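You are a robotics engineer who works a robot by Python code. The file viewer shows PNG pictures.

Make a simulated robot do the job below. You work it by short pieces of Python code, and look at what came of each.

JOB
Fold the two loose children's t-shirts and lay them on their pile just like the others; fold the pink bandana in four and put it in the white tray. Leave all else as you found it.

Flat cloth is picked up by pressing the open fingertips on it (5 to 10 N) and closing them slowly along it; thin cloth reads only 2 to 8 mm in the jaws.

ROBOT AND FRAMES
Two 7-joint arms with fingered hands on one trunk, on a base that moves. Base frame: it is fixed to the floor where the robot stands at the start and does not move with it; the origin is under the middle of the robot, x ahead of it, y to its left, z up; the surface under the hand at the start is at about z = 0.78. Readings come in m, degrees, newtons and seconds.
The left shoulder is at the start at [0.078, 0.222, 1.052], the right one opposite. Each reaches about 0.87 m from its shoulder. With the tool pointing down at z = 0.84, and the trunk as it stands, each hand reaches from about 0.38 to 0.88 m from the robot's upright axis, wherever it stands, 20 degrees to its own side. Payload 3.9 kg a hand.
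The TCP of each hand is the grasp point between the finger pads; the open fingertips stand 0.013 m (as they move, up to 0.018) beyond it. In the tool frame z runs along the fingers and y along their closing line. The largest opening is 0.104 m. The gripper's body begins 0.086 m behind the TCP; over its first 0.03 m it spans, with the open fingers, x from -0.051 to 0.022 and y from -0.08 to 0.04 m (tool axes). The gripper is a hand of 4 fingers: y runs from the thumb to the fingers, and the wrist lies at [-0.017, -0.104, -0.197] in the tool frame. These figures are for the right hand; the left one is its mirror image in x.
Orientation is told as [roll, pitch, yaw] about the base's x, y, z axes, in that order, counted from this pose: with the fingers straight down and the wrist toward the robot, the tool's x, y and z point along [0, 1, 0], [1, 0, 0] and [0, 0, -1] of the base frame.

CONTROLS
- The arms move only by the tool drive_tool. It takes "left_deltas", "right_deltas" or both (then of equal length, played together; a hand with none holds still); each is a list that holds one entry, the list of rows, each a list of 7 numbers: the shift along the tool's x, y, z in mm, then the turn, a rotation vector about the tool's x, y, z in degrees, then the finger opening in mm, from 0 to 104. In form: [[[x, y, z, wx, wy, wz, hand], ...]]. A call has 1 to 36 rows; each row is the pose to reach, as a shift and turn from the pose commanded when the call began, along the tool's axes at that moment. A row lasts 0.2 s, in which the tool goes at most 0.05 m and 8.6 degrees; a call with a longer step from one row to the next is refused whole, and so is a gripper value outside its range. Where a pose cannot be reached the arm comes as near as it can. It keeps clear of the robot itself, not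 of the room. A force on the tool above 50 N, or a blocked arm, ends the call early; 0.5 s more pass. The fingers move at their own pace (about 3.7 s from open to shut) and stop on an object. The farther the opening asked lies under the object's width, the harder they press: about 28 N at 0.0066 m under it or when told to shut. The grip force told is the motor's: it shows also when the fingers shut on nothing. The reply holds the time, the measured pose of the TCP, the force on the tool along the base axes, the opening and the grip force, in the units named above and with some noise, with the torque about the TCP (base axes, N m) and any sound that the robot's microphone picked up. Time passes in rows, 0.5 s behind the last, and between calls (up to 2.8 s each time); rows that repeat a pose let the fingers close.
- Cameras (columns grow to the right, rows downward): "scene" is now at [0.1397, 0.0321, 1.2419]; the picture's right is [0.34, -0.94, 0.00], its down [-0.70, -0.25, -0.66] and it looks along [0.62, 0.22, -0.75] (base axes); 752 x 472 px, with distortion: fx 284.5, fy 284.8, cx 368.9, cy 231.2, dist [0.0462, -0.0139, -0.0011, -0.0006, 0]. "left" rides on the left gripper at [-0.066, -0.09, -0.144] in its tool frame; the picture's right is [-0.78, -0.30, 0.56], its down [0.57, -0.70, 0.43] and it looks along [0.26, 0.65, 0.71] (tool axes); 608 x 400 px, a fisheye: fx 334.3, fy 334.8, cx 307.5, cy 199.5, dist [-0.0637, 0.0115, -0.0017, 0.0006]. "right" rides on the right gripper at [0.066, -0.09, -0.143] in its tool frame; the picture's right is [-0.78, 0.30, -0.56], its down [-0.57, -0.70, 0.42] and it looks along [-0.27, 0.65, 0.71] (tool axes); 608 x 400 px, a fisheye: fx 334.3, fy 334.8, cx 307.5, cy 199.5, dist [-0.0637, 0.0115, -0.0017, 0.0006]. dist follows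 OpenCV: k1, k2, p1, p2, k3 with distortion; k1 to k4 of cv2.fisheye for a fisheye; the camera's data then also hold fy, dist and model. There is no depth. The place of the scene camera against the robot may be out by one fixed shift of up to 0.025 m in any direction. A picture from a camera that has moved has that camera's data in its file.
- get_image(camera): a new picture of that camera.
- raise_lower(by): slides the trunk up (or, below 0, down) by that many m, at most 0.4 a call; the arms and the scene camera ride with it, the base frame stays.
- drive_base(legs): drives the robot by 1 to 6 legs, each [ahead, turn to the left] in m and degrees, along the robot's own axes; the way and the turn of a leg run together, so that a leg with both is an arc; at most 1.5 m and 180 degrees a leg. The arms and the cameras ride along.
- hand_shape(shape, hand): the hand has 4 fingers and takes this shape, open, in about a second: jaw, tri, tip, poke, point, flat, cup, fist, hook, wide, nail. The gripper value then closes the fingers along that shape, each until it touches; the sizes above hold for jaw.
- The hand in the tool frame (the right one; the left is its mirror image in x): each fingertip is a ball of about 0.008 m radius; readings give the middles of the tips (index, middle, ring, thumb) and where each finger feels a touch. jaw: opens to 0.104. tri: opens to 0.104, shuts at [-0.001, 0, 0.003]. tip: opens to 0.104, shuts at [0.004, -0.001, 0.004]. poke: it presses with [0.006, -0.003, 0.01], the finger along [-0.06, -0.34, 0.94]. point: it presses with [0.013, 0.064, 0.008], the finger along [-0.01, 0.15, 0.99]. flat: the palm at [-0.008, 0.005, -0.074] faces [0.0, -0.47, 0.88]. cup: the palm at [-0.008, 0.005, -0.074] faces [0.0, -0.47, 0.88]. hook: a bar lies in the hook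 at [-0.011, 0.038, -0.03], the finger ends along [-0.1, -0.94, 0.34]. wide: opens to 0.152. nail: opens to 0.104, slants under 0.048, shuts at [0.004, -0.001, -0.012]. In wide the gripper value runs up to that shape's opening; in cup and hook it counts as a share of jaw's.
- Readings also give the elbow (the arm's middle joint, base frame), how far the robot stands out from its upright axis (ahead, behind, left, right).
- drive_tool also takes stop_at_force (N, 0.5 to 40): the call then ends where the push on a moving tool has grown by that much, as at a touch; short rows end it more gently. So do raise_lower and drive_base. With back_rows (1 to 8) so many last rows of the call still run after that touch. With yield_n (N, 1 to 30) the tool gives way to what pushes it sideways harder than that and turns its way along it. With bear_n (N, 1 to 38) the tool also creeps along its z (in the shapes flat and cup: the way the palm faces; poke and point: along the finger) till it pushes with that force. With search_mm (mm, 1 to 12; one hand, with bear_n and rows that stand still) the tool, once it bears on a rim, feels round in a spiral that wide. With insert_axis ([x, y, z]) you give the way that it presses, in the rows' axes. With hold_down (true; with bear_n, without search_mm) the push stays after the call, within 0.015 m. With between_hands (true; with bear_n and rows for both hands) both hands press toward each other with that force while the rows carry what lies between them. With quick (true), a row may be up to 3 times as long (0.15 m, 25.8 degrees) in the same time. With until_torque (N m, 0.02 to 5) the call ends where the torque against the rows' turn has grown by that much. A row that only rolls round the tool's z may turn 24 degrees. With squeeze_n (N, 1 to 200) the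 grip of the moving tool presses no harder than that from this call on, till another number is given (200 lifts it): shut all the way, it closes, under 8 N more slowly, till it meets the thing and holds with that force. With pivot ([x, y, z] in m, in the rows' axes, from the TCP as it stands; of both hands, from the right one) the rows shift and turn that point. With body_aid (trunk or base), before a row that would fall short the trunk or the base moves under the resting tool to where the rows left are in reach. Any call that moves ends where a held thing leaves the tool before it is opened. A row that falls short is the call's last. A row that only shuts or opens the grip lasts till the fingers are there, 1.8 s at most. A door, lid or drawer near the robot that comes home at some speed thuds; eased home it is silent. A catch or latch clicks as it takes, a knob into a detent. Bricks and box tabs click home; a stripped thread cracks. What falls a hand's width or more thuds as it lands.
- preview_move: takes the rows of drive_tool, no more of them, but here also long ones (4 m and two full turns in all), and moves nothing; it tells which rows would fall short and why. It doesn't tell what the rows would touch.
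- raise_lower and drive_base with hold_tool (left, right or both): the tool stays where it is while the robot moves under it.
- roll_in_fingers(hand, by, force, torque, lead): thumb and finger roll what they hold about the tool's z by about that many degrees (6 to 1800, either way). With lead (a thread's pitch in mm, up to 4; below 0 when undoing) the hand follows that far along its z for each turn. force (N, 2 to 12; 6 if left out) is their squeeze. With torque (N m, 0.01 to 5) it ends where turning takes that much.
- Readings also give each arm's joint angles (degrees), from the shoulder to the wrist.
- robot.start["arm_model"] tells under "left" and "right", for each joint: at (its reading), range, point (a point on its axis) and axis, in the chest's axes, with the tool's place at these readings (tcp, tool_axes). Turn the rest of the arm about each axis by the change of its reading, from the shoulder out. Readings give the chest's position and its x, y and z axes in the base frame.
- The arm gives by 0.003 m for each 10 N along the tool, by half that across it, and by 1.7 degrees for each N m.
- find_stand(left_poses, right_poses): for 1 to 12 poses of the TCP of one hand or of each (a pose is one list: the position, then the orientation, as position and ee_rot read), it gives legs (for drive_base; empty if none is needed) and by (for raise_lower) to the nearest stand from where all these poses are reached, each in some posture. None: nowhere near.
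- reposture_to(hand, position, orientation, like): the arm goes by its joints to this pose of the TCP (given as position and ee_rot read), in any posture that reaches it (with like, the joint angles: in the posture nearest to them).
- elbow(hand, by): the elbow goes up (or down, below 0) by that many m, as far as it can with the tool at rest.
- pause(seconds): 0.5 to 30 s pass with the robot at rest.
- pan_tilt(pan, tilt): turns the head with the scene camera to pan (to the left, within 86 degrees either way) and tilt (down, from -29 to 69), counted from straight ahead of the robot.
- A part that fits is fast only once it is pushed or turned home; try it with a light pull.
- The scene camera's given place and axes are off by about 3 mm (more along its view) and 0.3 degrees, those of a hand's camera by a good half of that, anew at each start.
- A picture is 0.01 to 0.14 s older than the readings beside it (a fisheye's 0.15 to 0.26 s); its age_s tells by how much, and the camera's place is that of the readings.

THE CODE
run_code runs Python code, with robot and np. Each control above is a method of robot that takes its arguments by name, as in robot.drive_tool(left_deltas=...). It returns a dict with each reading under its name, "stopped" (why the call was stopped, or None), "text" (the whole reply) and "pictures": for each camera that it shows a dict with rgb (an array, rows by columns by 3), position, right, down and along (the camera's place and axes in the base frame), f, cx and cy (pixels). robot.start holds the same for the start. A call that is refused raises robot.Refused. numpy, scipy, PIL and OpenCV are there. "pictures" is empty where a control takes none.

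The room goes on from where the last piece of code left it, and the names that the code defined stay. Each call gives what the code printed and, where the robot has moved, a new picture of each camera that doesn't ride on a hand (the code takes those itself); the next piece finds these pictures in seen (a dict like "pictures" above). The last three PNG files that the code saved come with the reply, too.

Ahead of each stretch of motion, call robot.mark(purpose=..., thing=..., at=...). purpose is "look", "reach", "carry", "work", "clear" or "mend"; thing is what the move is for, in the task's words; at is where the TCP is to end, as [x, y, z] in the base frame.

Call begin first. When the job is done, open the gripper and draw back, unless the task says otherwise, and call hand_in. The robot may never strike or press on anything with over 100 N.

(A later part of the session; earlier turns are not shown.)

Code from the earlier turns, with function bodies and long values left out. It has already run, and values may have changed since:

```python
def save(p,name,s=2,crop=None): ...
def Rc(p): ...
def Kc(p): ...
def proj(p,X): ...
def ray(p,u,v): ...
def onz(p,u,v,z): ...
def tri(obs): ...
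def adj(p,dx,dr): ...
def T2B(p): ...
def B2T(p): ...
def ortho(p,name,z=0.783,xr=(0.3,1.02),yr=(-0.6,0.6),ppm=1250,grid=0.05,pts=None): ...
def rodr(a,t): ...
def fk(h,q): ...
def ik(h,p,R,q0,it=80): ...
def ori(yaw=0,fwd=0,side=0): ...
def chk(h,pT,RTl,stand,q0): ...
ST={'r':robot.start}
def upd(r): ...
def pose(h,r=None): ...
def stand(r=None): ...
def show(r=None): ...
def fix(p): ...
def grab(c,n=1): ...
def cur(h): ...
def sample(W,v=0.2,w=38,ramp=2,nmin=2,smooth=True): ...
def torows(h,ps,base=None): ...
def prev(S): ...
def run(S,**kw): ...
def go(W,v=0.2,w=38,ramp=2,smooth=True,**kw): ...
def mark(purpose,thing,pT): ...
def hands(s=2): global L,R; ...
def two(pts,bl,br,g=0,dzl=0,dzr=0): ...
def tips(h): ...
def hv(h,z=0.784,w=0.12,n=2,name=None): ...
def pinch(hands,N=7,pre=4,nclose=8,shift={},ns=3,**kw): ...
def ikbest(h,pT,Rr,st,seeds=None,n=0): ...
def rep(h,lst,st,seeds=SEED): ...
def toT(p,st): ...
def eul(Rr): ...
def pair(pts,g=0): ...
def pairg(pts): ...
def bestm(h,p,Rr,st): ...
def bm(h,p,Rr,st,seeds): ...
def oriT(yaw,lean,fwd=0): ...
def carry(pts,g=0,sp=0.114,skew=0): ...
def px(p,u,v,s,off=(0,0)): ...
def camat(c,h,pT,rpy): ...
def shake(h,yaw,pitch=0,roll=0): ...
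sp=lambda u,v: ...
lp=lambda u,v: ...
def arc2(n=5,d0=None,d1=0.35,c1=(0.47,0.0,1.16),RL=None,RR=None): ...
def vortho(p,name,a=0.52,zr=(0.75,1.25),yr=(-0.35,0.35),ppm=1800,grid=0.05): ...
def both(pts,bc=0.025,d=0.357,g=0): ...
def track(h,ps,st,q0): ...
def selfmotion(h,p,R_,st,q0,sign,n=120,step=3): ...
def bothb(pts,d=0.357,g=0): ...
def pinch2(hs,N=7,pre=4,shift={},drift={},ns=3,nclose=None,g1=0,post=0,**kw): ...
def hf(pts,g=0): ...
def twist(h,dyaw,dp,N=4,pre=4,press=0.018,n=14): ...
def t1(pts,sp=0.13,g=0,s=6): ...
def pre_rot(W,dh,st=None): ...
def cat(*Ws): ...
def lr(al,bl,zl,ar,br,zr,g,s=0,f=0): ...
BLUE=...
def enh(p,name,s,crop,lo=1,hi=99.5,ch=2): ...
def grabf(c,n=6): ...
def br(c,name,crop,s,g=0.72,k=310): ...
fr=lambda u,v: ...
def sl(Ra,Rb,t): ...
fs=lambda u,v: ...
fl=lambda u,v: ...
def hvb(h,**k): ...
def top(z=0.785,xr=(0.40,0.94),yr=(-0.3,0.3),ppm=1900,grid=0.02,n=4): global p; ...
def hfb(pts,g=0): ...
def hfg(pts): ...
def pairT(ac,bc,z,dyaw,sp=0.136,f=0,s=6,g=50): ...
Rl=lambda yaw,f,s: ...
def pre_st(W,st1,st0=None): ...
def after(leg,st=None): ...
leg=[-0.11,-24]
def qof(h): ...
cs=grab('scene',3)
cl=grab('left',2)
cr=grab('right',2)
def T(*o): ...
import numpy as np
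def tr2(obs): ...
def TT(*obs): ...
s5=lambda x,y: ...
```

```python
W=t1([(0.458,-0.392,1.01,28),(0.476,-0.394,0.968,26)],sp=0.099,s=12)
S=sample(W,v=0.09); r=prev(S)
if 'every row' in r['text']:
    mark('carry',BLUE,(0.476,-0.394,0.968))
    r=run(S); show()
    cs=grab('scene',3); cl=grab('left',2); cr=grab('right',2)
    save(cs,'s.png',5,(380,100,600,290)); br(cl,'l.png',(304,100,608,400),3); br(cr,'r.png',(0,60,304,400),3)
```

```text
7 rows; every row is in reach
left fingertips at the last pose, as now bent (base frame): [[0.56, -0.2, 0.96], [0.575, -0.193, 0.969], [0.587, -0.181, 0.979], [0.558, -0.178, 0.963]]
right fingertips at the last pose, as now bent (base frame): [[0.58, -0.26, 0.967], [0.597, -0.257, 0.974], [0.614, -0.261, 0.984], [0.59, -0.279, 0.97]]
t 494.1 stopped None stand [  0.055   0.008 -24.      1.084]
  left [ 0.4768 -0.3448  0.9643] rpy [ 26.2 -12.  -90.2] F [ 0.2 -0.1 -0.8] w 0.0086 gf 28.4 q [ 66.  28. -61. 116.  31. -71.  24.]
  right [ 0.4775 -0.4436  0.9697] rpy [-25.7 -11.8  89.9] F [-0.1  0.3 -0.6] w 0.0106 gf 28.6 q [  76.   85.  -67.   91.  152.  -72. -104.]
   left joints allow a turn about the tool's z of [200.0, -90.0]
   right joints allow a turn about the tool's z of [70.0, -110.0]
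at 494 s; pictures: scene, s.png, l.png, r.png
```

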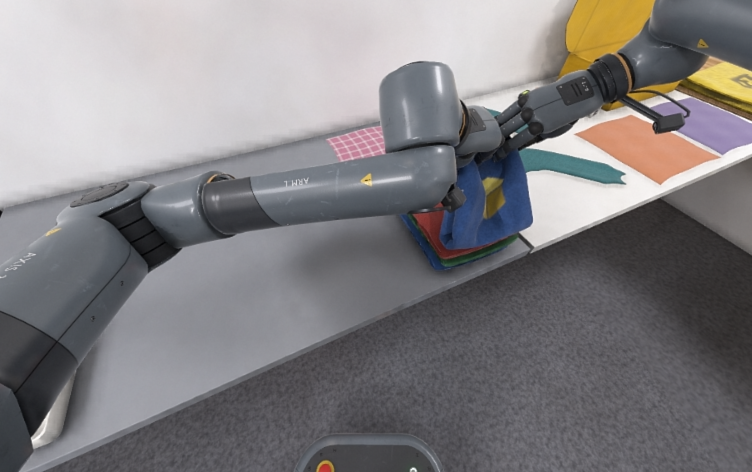

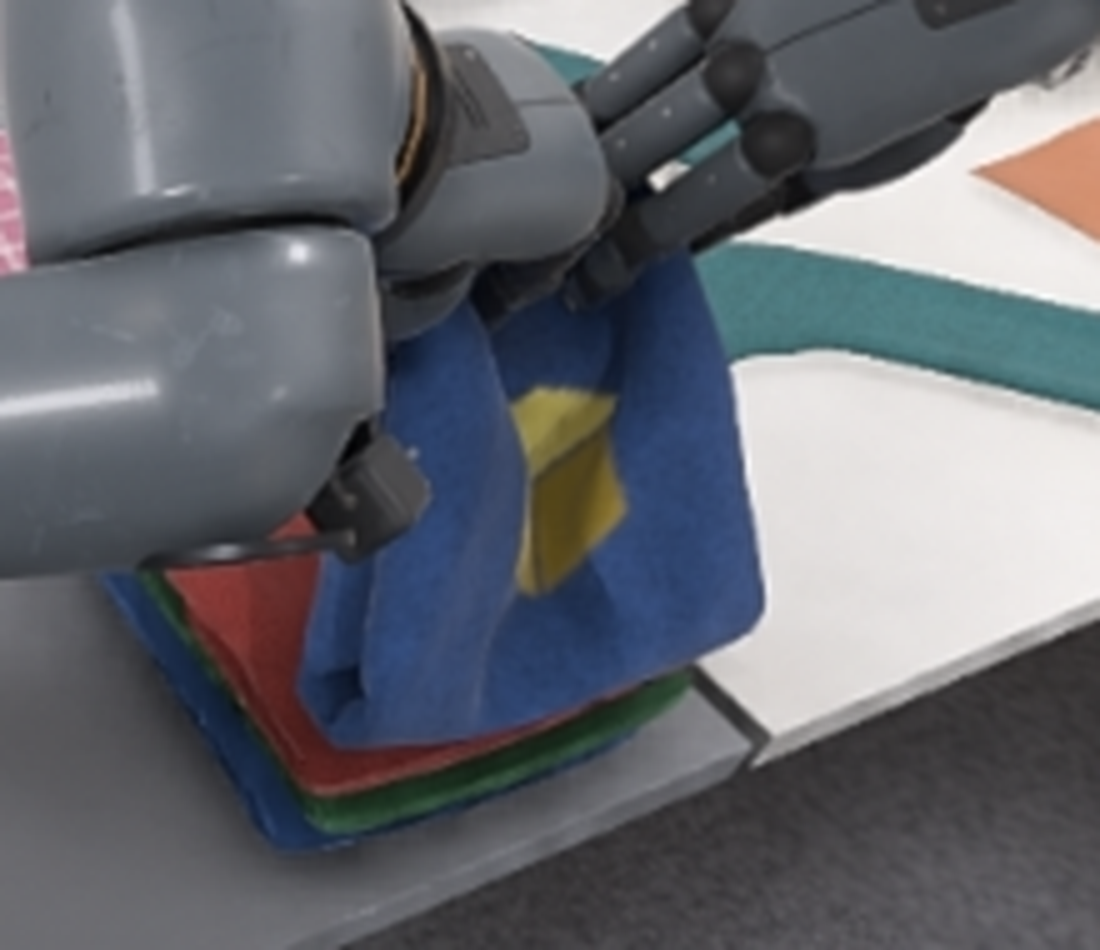

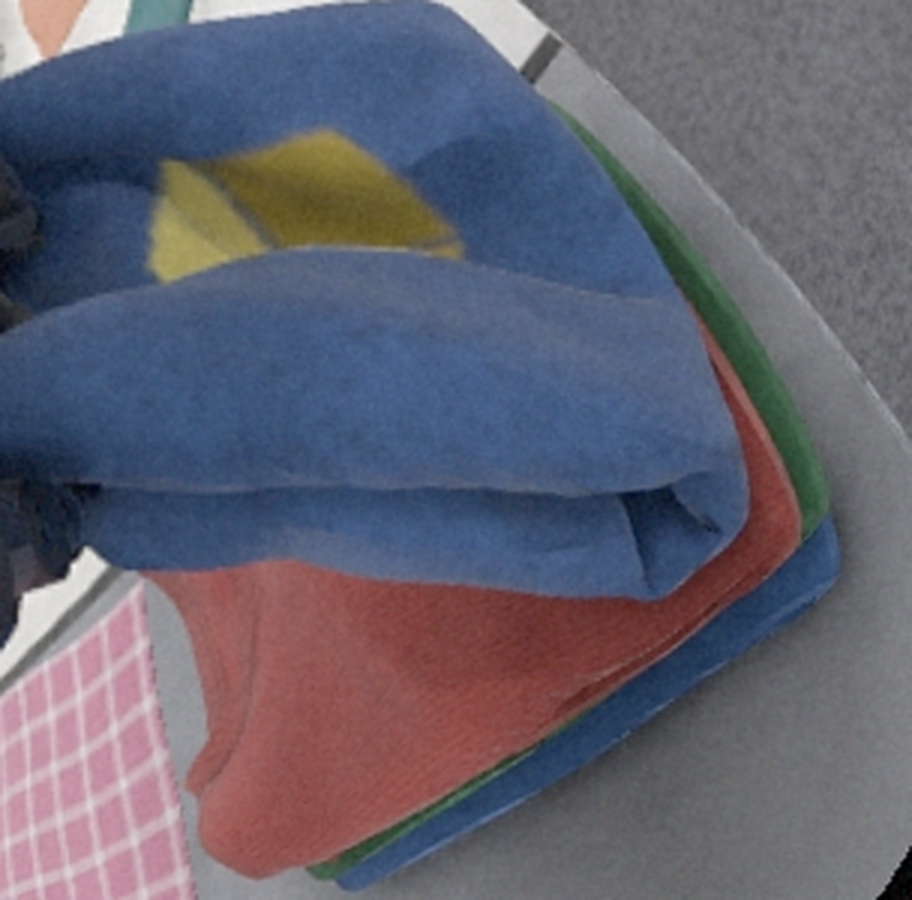

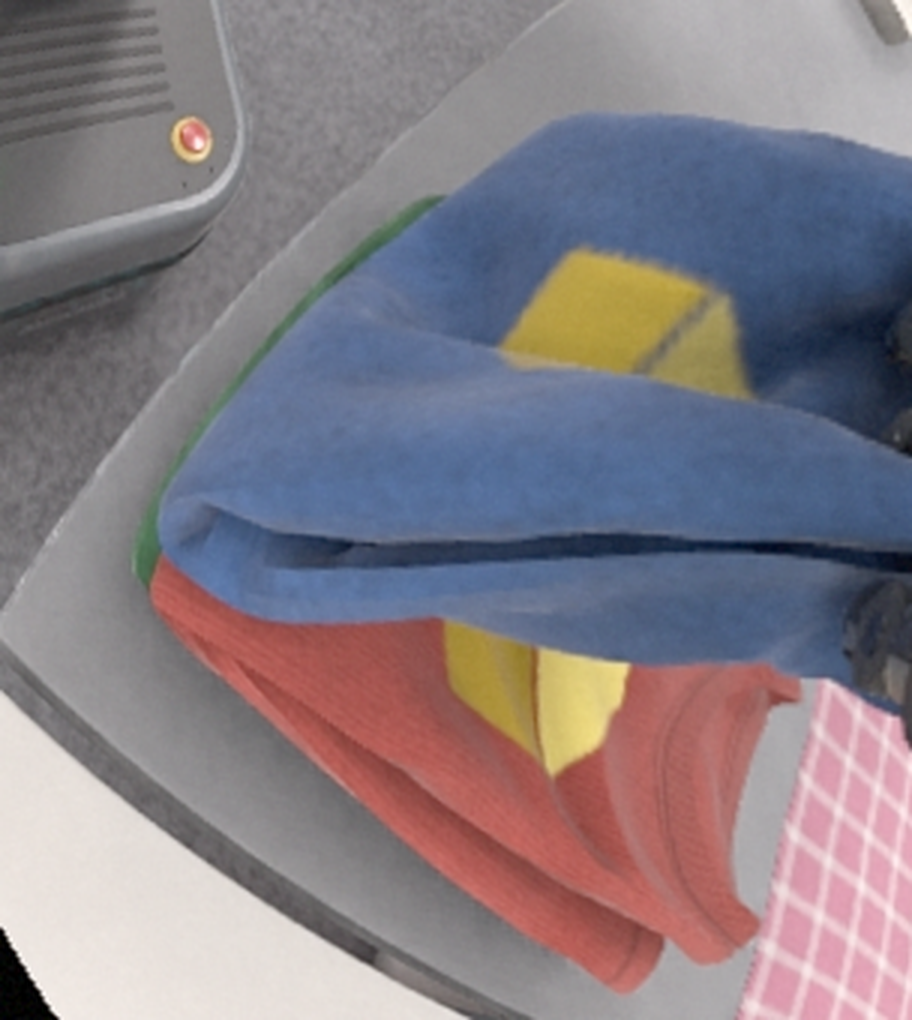

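```python
s5=lambda x,y:(cs,380+x/5,100+y/5); l3=lambda x,y:(cl,304+x/3,100+y/3); r3=lambda x,y:(cr,x/3,60+y/3)
print('blue L',TT(s5(340,745),l3(740,530)), TT(s5(300,690),l3(655,597)))
print('blue R',TT(s5(757,622),r3(163,520),l3(440,8)))
print('red nearL',TT(s5(310,790),l3(800,535)))
print('green nearL',TT(s5(330,832),l3(828,515)))
```

```text
blue L (array([ 0.402, -0.301,  0.85 ]), [0.0024, 0.0024]) (array([ 0.424, -0.299,  0.857]), [0.001, 0.001])
blue R (array([ 0.382, -0.472,  0.857]), [0.0009, 0.0009, 0.0001])
red nearL (array([ 0.397, -0.294,  0.831]), [0.0008, 0.0008])
green nearL (array([ 0.391, -0.301,  0.808]), [0.0018, 0.0018])
at 494 s; pictures: none, as the robot has not moved
```

```python
W=cat(pairT(0.498,-0.392,0.946,3,sp=0.099,f=22,s=12,g=0),pairT(0.533,-0.393,0.907,2,sp=0.100,f=13,s=11,g=0),pairT(0.556,-0.394,0.872,1,sp=0.102,f=3,s=10,g=0))
S=sample(W,v=0.07); r=prev(S)
if 'every row' in r['text']:
    mark('carry',BLUE,(0.556,-0.394,0.872))
    r=run(S); show()
    cs=grab('scene',3); cl=grab('left',2); cr=grab('right',2)
    save(cs,'s.png',5,(350,100,570,290)); br(cl,'l.png',(204,0,608,400),2.3); br(cr,'r.png',(0,0,404,400),2.3)
```

```text
11 rows; every row is in reach
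left fingertips at the last pose, as now bent (base frame): [[0.631, -0.175, 0.867], [0.649, -0.168, 0.869], [0.664, -0.156, 0.871], [0.631, -0.152, 0.867]]
right fingertips at the last pose, as now bent (base frame): [[0.655, -0.238, 0.875], [0.673, -0.232, 0.875], [0.693, -0.233, 0.878], [0.668, -0.256, 0.876]]
t 497.2 stopped None stand [  0.055   0.008 -24.1     1.084]
  left [ 0.5548 -0.3429  0.8694] rpy [  3.  -10.1 -89. ] F [-0.   0.2 -0.5] w 0.0086 gf 27.3 q [ 60.  30. -55.  96.  60. -55.   5.]
  right [ 0.5581 -0.4444  0.8761] rpy [ -3.3 -10.   90.9] F [-0.4  0.3  0.2] w 0.0106 gf 28.1 q [  81.   43.  -72.   39.  138.  -97. -102.]
   left joints allow a turn about the tool's z of [80.0, -120.0]
   right joints allow a turn about the tool's z of [80.0, -10.0]
at 497 s; pictures: scene, s.png, l.png, r.png
```

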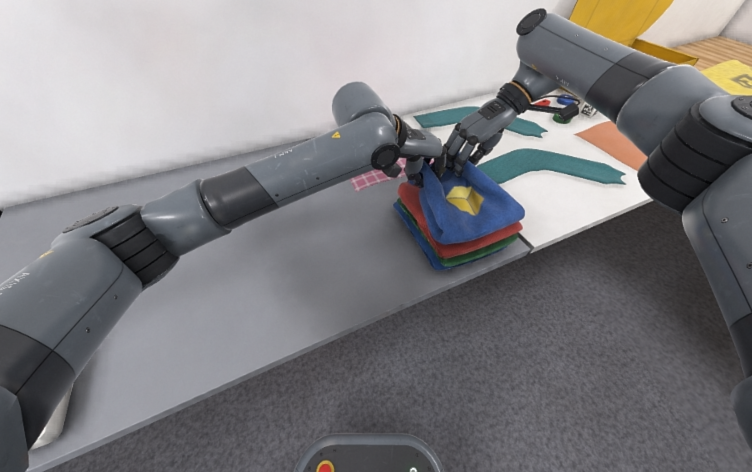

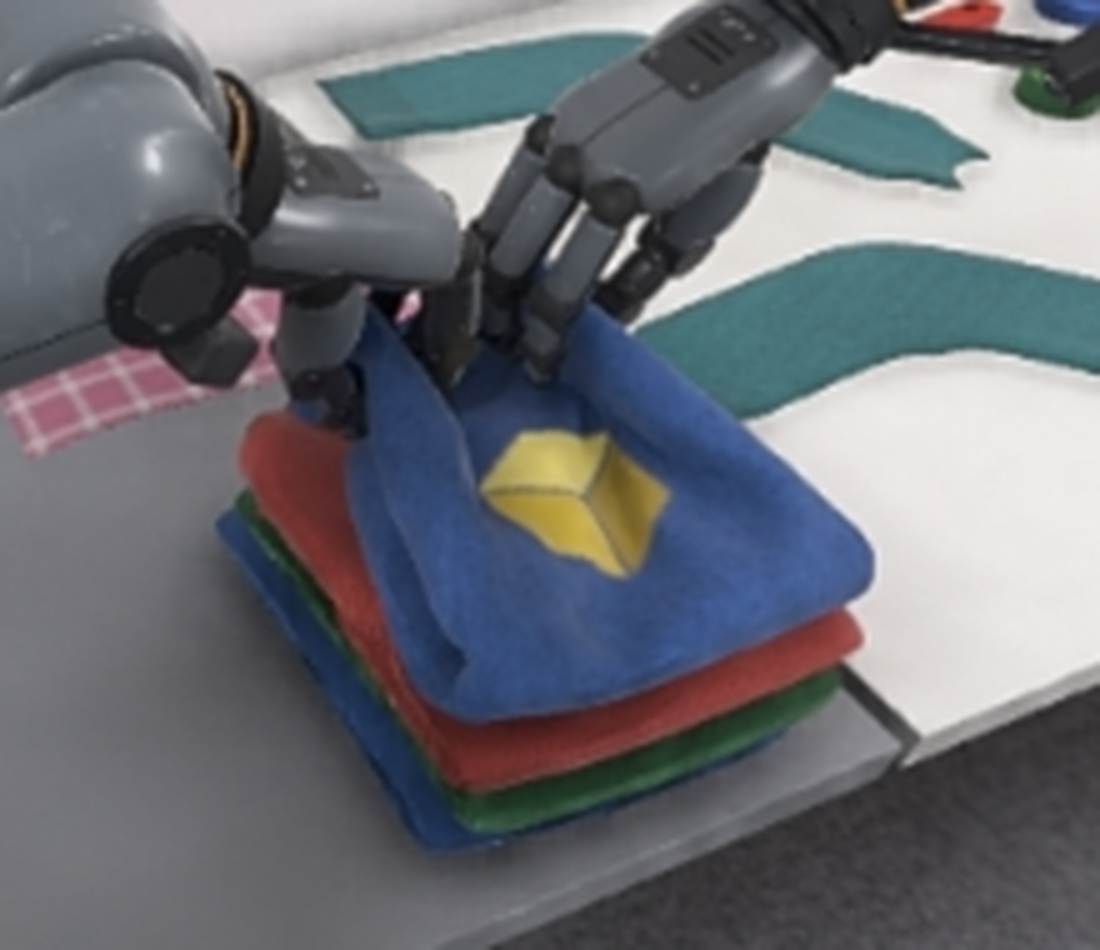

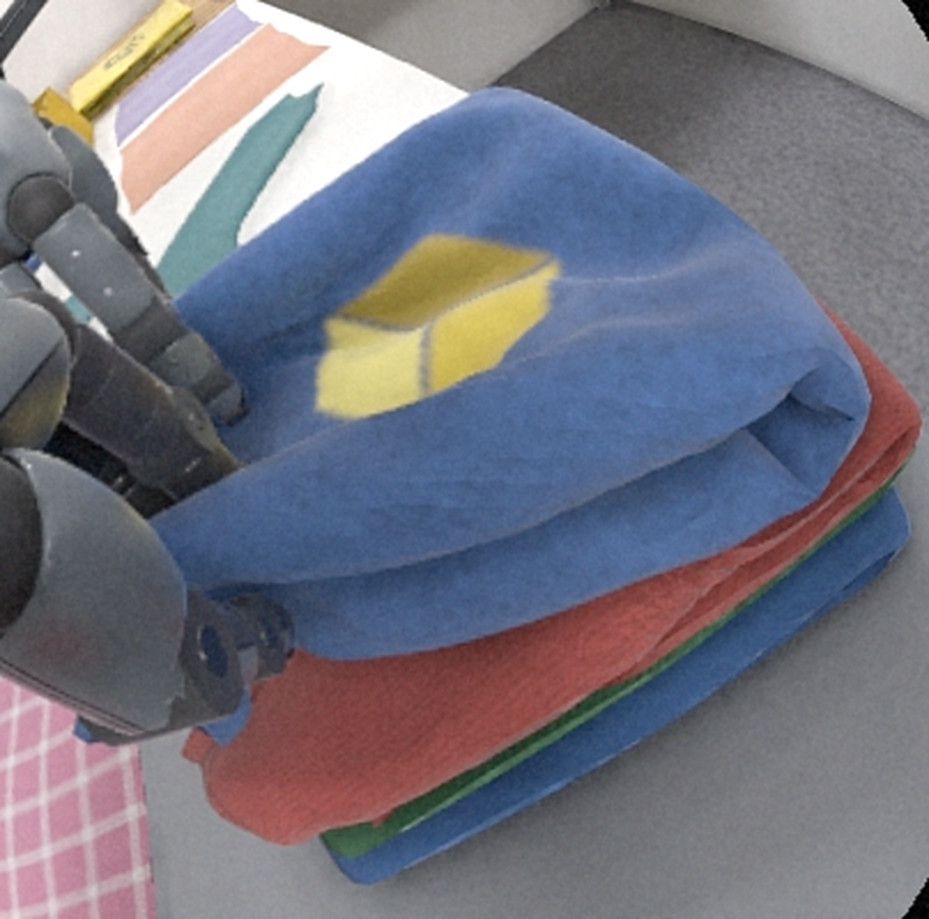

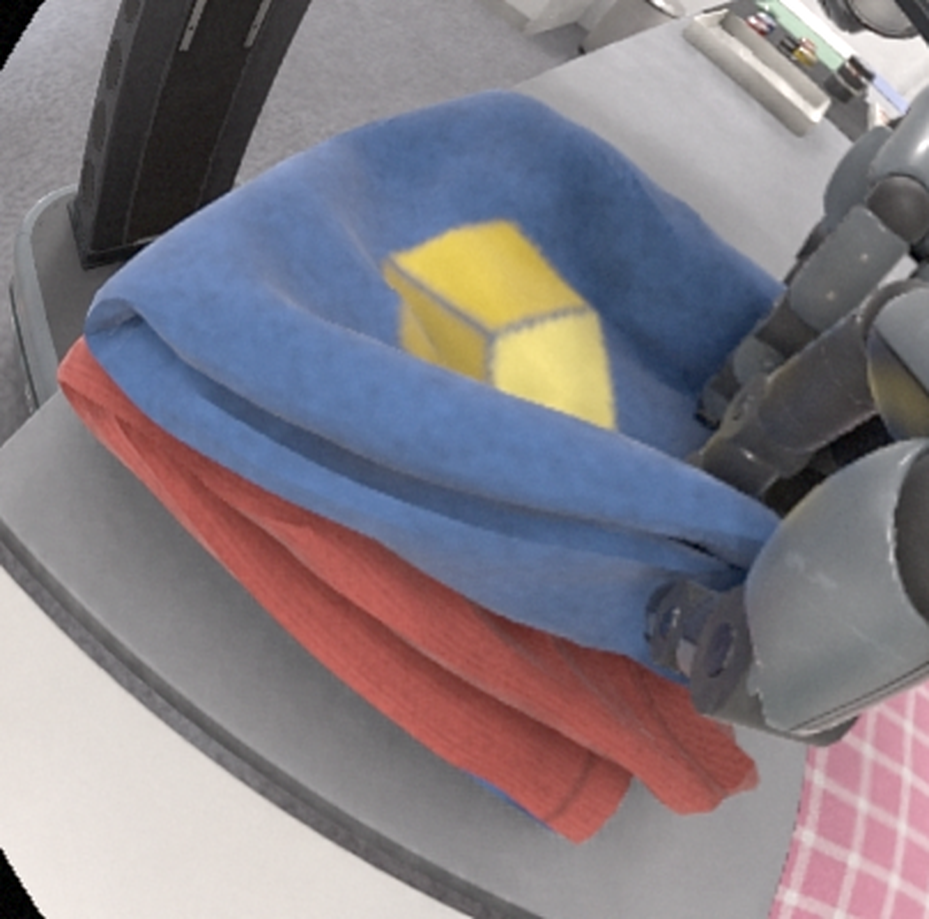

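```python
s5=lambda x,y:(cs,350+x/5,100+y/5); l3=lambda x,y:(cl,204+x/2.3,y/2.3); r3=lambda x,y:(cr,x/2.3,y/2.3)
print('blue L',TT(s5(465,718),l3(865,415)))
print('blue R',TT(s5(872,580),r3(87,325),l3(505,90)))
print('red nearL',TT(s5(460,790),l3(920,425)))
print('red nearR',TT(s5(862,645),r3(58,378)))
print('red farR lower',TT(s5(862,645),r3(58,378)))
```

```text
blue L (array([ 0.414, -0.3  ,  0.85 ]), [0.001, 0.001])
blue R (array([ 0.404, -0.477,  0.859]), [0.0028, 0.0003, 0.0028])
red nearL (array([ 0.397, -0.294,  0.833]), [0.0013, 0.0013])
red nearR (array([ 0.393, -0.477,  0.829]), [0.0001, 0.0001])
red farR lower (array([ 0.393, -0.477,  0.829]), [0.0001, 0.0001])
at 497 s; pictures: none, as the robot has not moved
```

```python
W=cat(lr(0.550,-0.342,0.862,0.552,-0.445,0.868,0,s=8,f=1),
      lr(0.550,-0.320,0.863,0.552,-0.464,0.869,42,s=3),
      lr(0.550,-0.275,0.865,0.552,-0.500,0.871,42,s=3),
      lr(0.545,-0.262,0.905,0.545,-0.508,0.911,42,s=3))
S=sample(W,v=0.06); r=prev(S)
if 'every row' in r['text']:
    mark('clear',BLUE,(0.545,-0.385,0.908))
    r=run(S); show()
    cs=grab('scene',3); cl=grab('left',2); cr=grab('right',2)
    save(cs,'s.png',5,(350,100,570,290)); br(cl,'l.png',(204,0,608,400),2.3); br(cr,'r.png',(0,0,404,400),2.3)
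```

```text
17 rows; right hand would fall short: row 12, 13, 14, 15, 16, 17 (row 12: the arm is stretched; short by 0.009 m and 0.0 degrees; no clear posture reaches the last pose from here; it does with the base 0.1 m ahead and 0.0 to the left; it does with the tool turned by [-7.0, -13.0, -1.0] degrees about the base axes; with body_aid the robot looks for a place from which the rows are in reach)
left fingertips at the last pose, as now bent (base frame): [[0.596, -0.101, 0.901], [0.614, -0.095, 0.902], [0.63, -0.082, 0.904], [0.597, -0.078, 0.904]]
right fingertips at the last pose, as now bent (base frame): [[0.662, -0.303, 0.908], [0.68, -0.297, 0.907], [0.7, -0.298, 0.91], [0.675, -0.32, 0.912]]
at 497 s; pictures: scene
```

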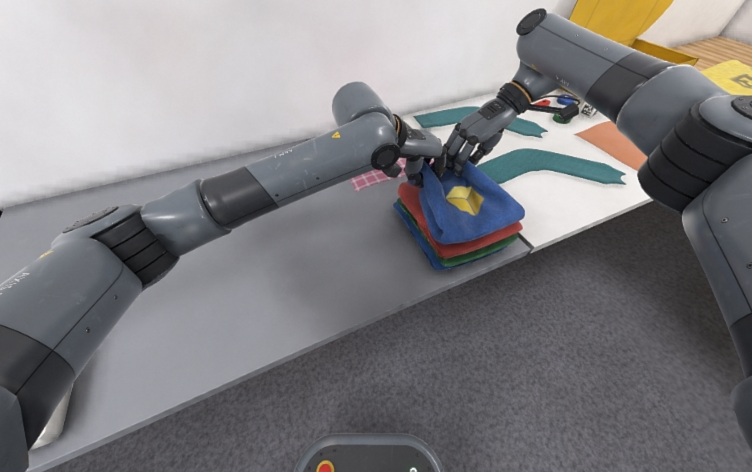

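```python
W={'left':[((0.550,-0.342,0.862),ori(-90,1,-8),0),((0.550,-0.320,0.863),ori(-90,0,-3),42),((0.550,-0.275,0.865),ori(-90,0,-3),42),((0.545,-0.262,0.905),ori(-90,0,-3),42)],
   'right':[((0.552,-0.445,0.868),ori(90,2,8),0),((0.552,-0.464,0.869),ori(85,3,3),42),((0.549,-0.500,0.871),ori(78,4,2),42),((0.540,-0.506,0.911),ori(74,7,2),42)]}
S=sample(W,v=0.06); r=prev(S)
if 'every row' in r['text']:
    mark('clear',BLUE,(0.545,-0.385,0.908))
    r=run(S); show()
    cs=grab('scene',3); cl=grab('left',2); cr=grab('right',2)
    save(cs,'s.png',5,(350,100,570,290)); br(cl,'l.png',(204,0,608,400),2.3); br(cr,'r.png',(0,0,404,400),2.3)
```

```text
17 rows; every row is in reach
left fingertips at the last pose, as now bent (base frame): [[0.596, -0.101, 0.901], [0.614, -0.095, 0.902], [0.63, -0.082, 0.904], [0.597, -0.078, 0.904]]
right fingertips at the last pose, as now bent (base frame): [[0.661, -0.3, 0.907], [0.68, -0.299, 0.908], [0.699, -0.306, 0.914], [0.669, -0.32, 0.911]]
t 501.1 stopped None stand [  0.055   0.008 -24.1     1.084]
  left [ 0.543  -0.2661  0.9061] rpy [ -0.3  -3.7 -90.4] F [ -1.4 -16.1  -0.7] w 0.0458 gf 0.0 q [ 60.  41. -50. 108.  72. -65.   5.]
  right [ 0.5425 -0.4987  0.9111] rpy [-5.7 -4.7 74.6] F [ 1.4 16.7 -0.2] w 0.0483 gf 0.1 q [ 84.  61. -79.  58. 140. -82. -89.]
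   left joints allow a turn about the tool's z of [170.0, -160.0]
   right joints allow a turn about the tool's z of [60.0, -30.0]
at 502 s; pictures: scene, s.png, l.png, r.png
```

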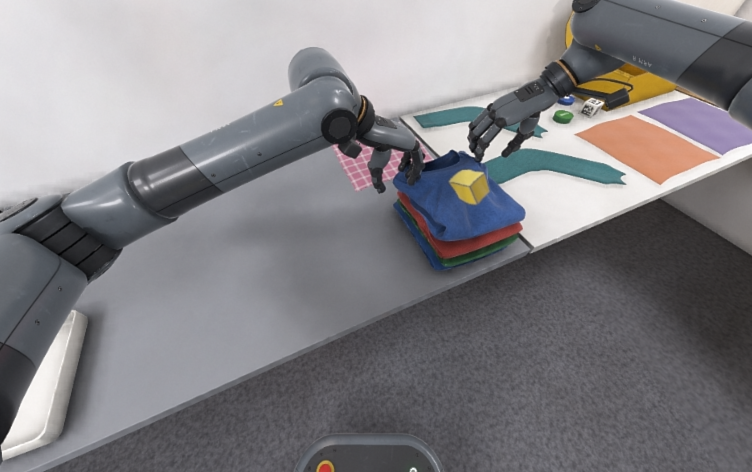

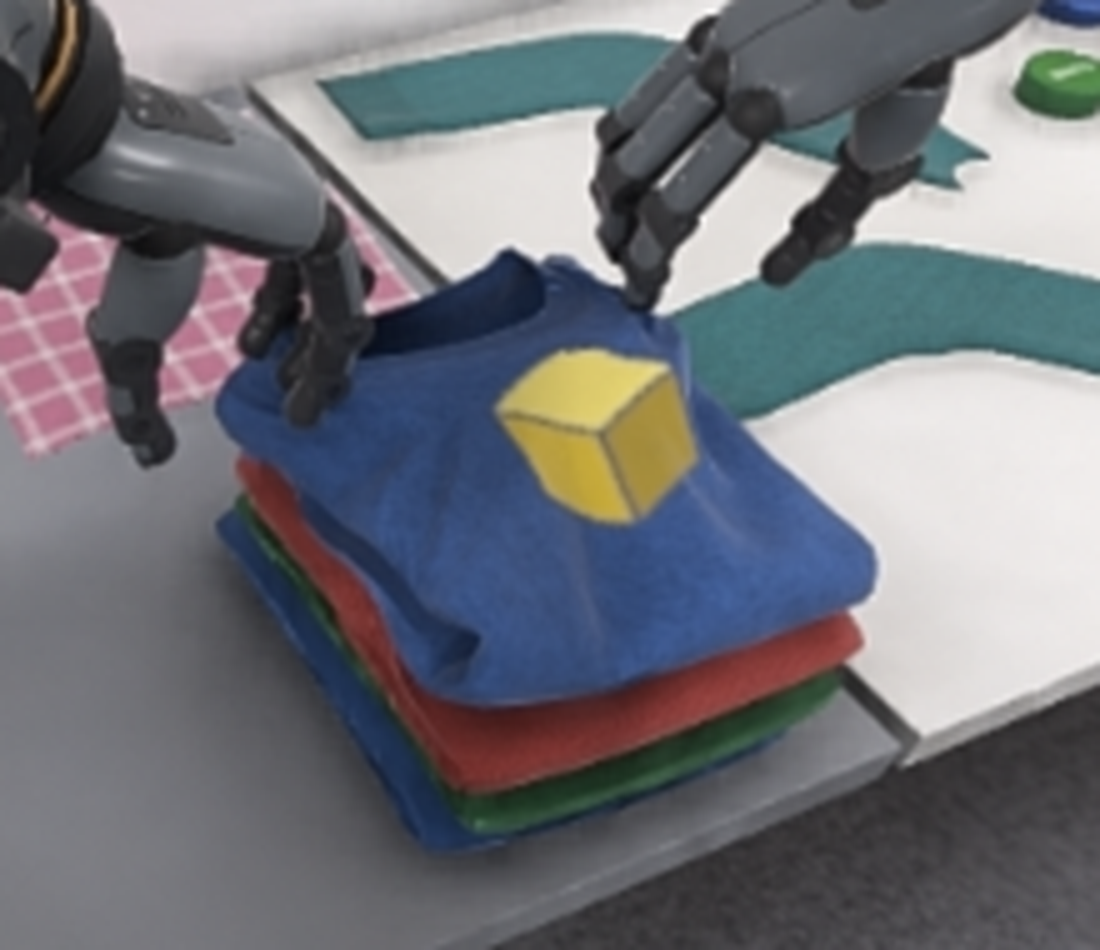

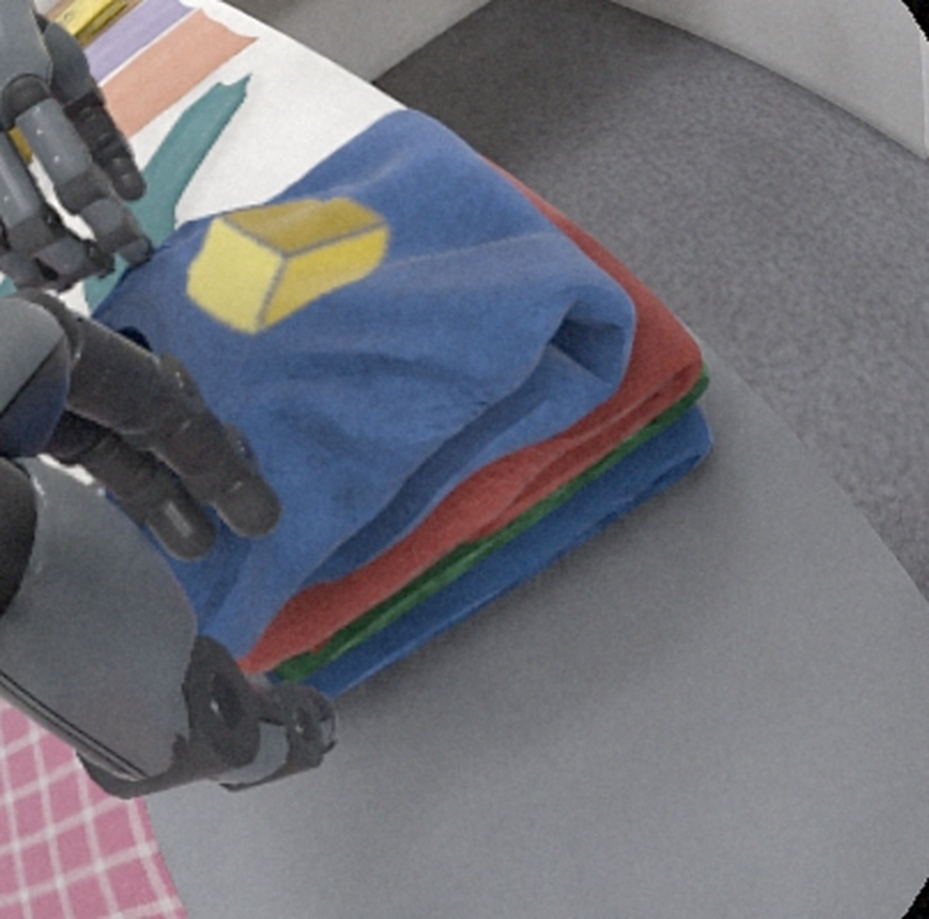

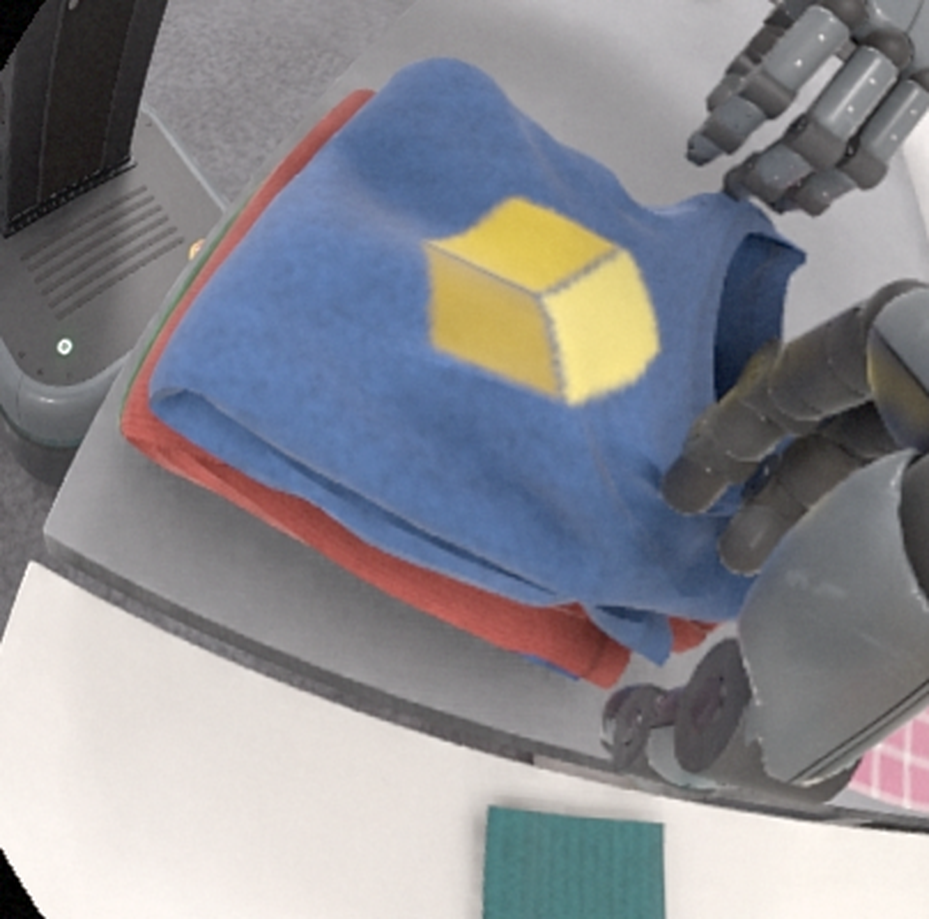

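```python
show(); print(ST['r']['text'][:2500])
cs=grab('scene',4); cl=grab('left',3); cr=grab('right',3)
save(cs,'s.png',8,(380,110,520,230)); br(cl,'l.png',(190,40,400,290),4.3); br(cr,'r.png',(230,20,440,290),4)
```

```text
t 501.1 stopped None stand [  0.055   0.008 -24.1     1.084]
  left [ 0.543  -0.2661  0.9061] rpy [ -0.3  -3.7 -90.4] F [ -1.4 -16.1  -0.7] w 0.0458 gf 0.0 q [ 60.  41. -50. 108.  72. -65.   5.]
  right [ 0.5425 -0.4987  0.9111] rpy [-5.7 -4.7 74.6] F [ 1.4 16.7 -0.2] w 0.0483 gf 0.1 q [ 84.  61. -79.  58. 140. -82. -89.]
   left joints allow a turn about the tool's z of [170.0, -160.0]
   right joints allow a turn about the tool's z of [60.0, -30.0]
t: 501.1
left_position: [0.5984, -0.0874, 0.9061]
left_ee_rot: [-0.3, -3.7, -72.6]
left_contact_force: [3.6, -15.8, -0.7]
left_torque: [-0.32, 0.0, -0.32]
left_grip_width: 0.0458
left_grip_force: 0.0
left_shape: jaw
left_fingertips: [[-0.0094, 0.0296, 0.0043], [0.0108, 0.0373, 0.0044], [0.0319, 0.0287, 0.0003], [0.0, -0.0305, 0.0028]]
left_joint angles: [59.8, 40.8, -49.6, 108.2, 71.8, -65.3, 5.2]
left_elbow: [0.4211, 0.331, 1.0059]
right_position: [0.669, -0.309, 0.9111]
right_ee_rot: [-5.7, -4.7, 92.4]
right_contact_force: [-3.8, 16.3, -0.2]
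right_torque: [0.2, -0.01, -0.11]
right_grip_width: 0.0483
right_grip_force: 0.1
right_shape: jaw
right_fingertips: [[0.0095, 0.0365, 0.0035], [-0.0111, 0.0296, 0.004], [-0.032, 0.0296, 0.0003], [0.0001, -0.0295, 0.0031]]
right_joint angles: [84.1, 60.7, -78.6, 58.2, 140.5, -81.5, -89.4]
right_elbow: [0.323, -0.402, 1.1369]
left joints allow a turn about the tool's z of: [170.0, -160.0]
right joints allow a turn about the tool's z of: [60.0, -30.0]
trunk travel left (down, up): [-0.537, 0.403]
robot x, y, heading: [0.0482, 0.0221, -6.3]
stands out: [0.71, 0.24, 0.42, 0.46]
chest position: [0.0499, 0.024, 1.0839]
chest axes: [[0.9937, -0.1124, -0.0003], [0.1124, 0.9937, 0.0], [0.0003, 0.0, 1.0]]
head pan, tilt: [0.0, 50.0]
at 502 s; pictures: s.png, l.png, r.png
```

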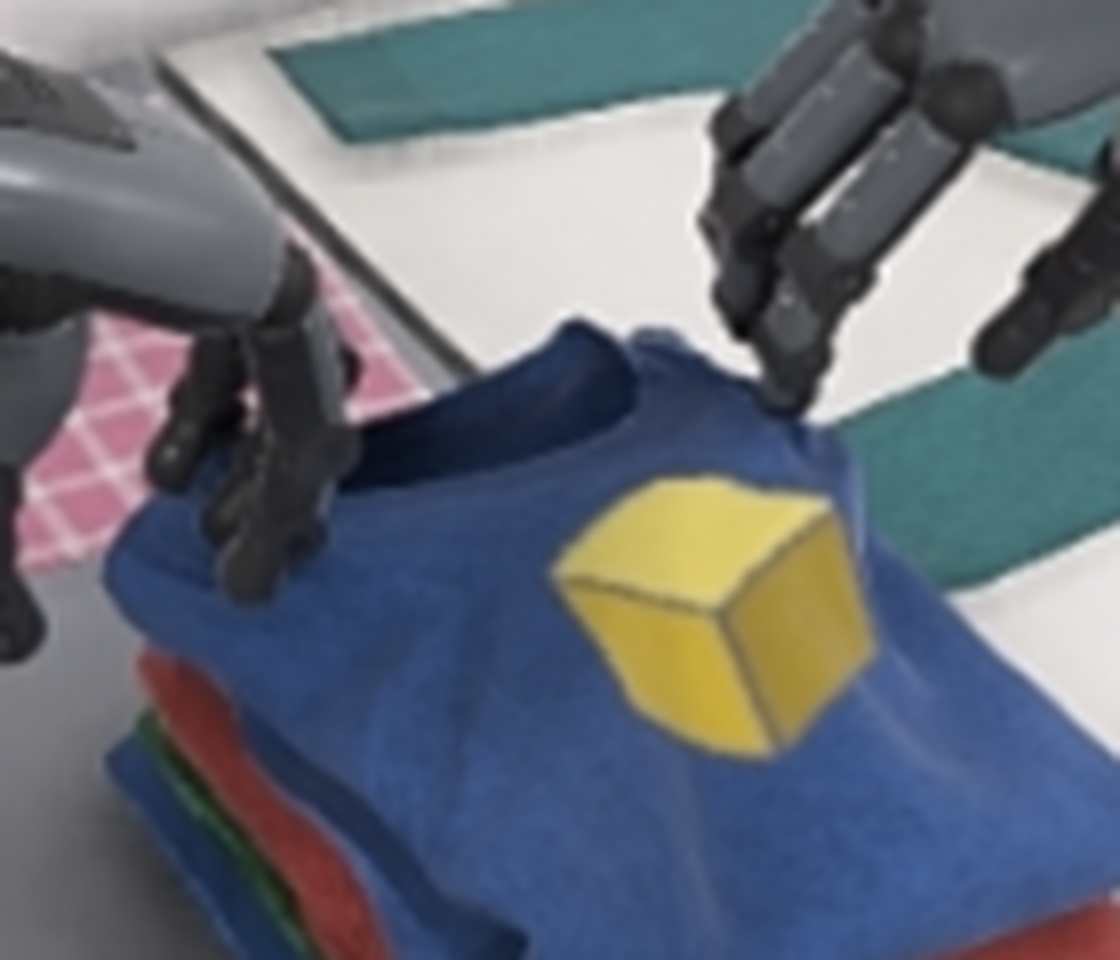

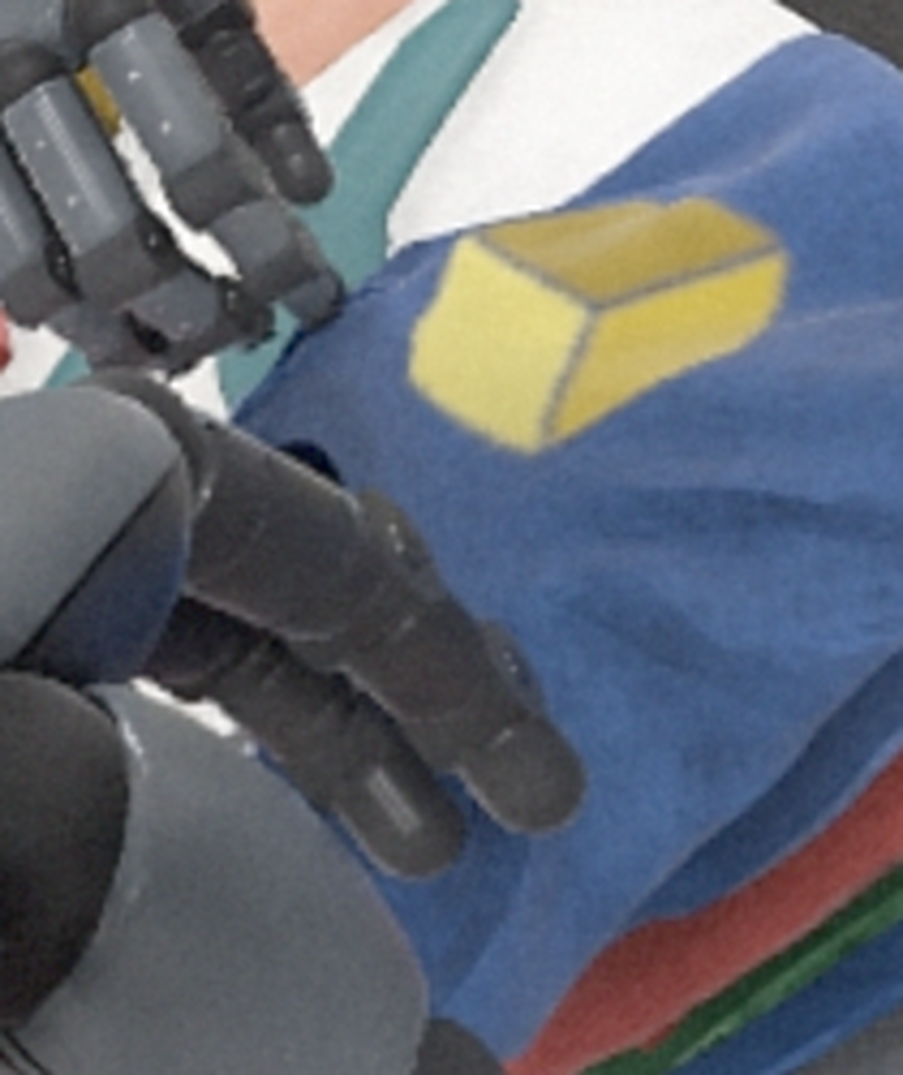

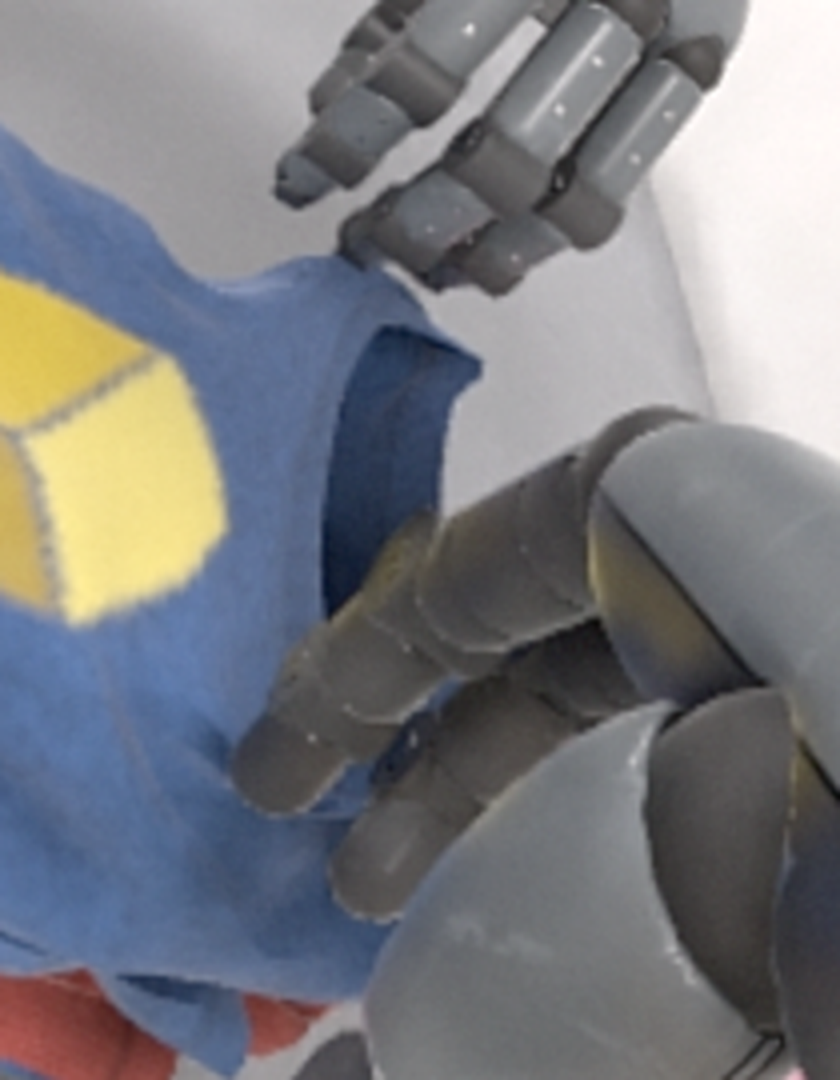

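```python
W={'left':[((0.544,-0.287,0.907),ori(-90,0,-3),60)],'right':[((0.543,-0.479,0.912),ori(75,6,3),60)]}
S=sample(W,v=0.04)
mark('mend',BLUE,(0.544,-0.383,0.91))
r=run(S); show(); print(r['left_fingertips'],r['right_fingertips'])
cs=grab('scene',4); cl=grab('left',3); cr=grab('right',3)
save(cs,'s.png',5,(350,100,570,290)); br(cl,'l.png',(204,0,608,400),2.3); br(cr,'r.png',(0,0,440,400),2.3)
```

```text
t 503.1 stopped None stand [  0.055   0.008 -24.1     1.084]
  left [ 0.5461 -0.2827  0.9052] rpy [  0.2  -2.3 -89.7] F [ 0.3  0.2 -0.5] w 0.0582 gf 0.0 q [ 62.  38. -51. 104.  70. -66.   6.]
  right [ 0.5413 -0.4864  0.9115] rpy [-5.7 -4.  74.6] F [-0.   0.3 -0.1] w 0.0582 gf 0.0 q [ 84.  62. -79.  63. 140. -79. -87.]
   left joints allow a turn about the tool's z of [100.0, -170.0]
   right joints allow a turn about the tool's z of [60.0, -40.0]
[[-0.0104, 0.0367, 0.0032], [0.0108, 0.0384, 0.0042], [0.0328, 0.0386, 0.0002], [0.0004, -0.0399, 0.0027]] [[0.0101, 0.038, 0.0039], [-0.0105, 0.0368, 0.0035], [-0.0331, 0.038, 0.0004], [0.0003, -0.0378, 0.0028]]
at 503 s; pictures: scene, s.png, l.png, r.png
```

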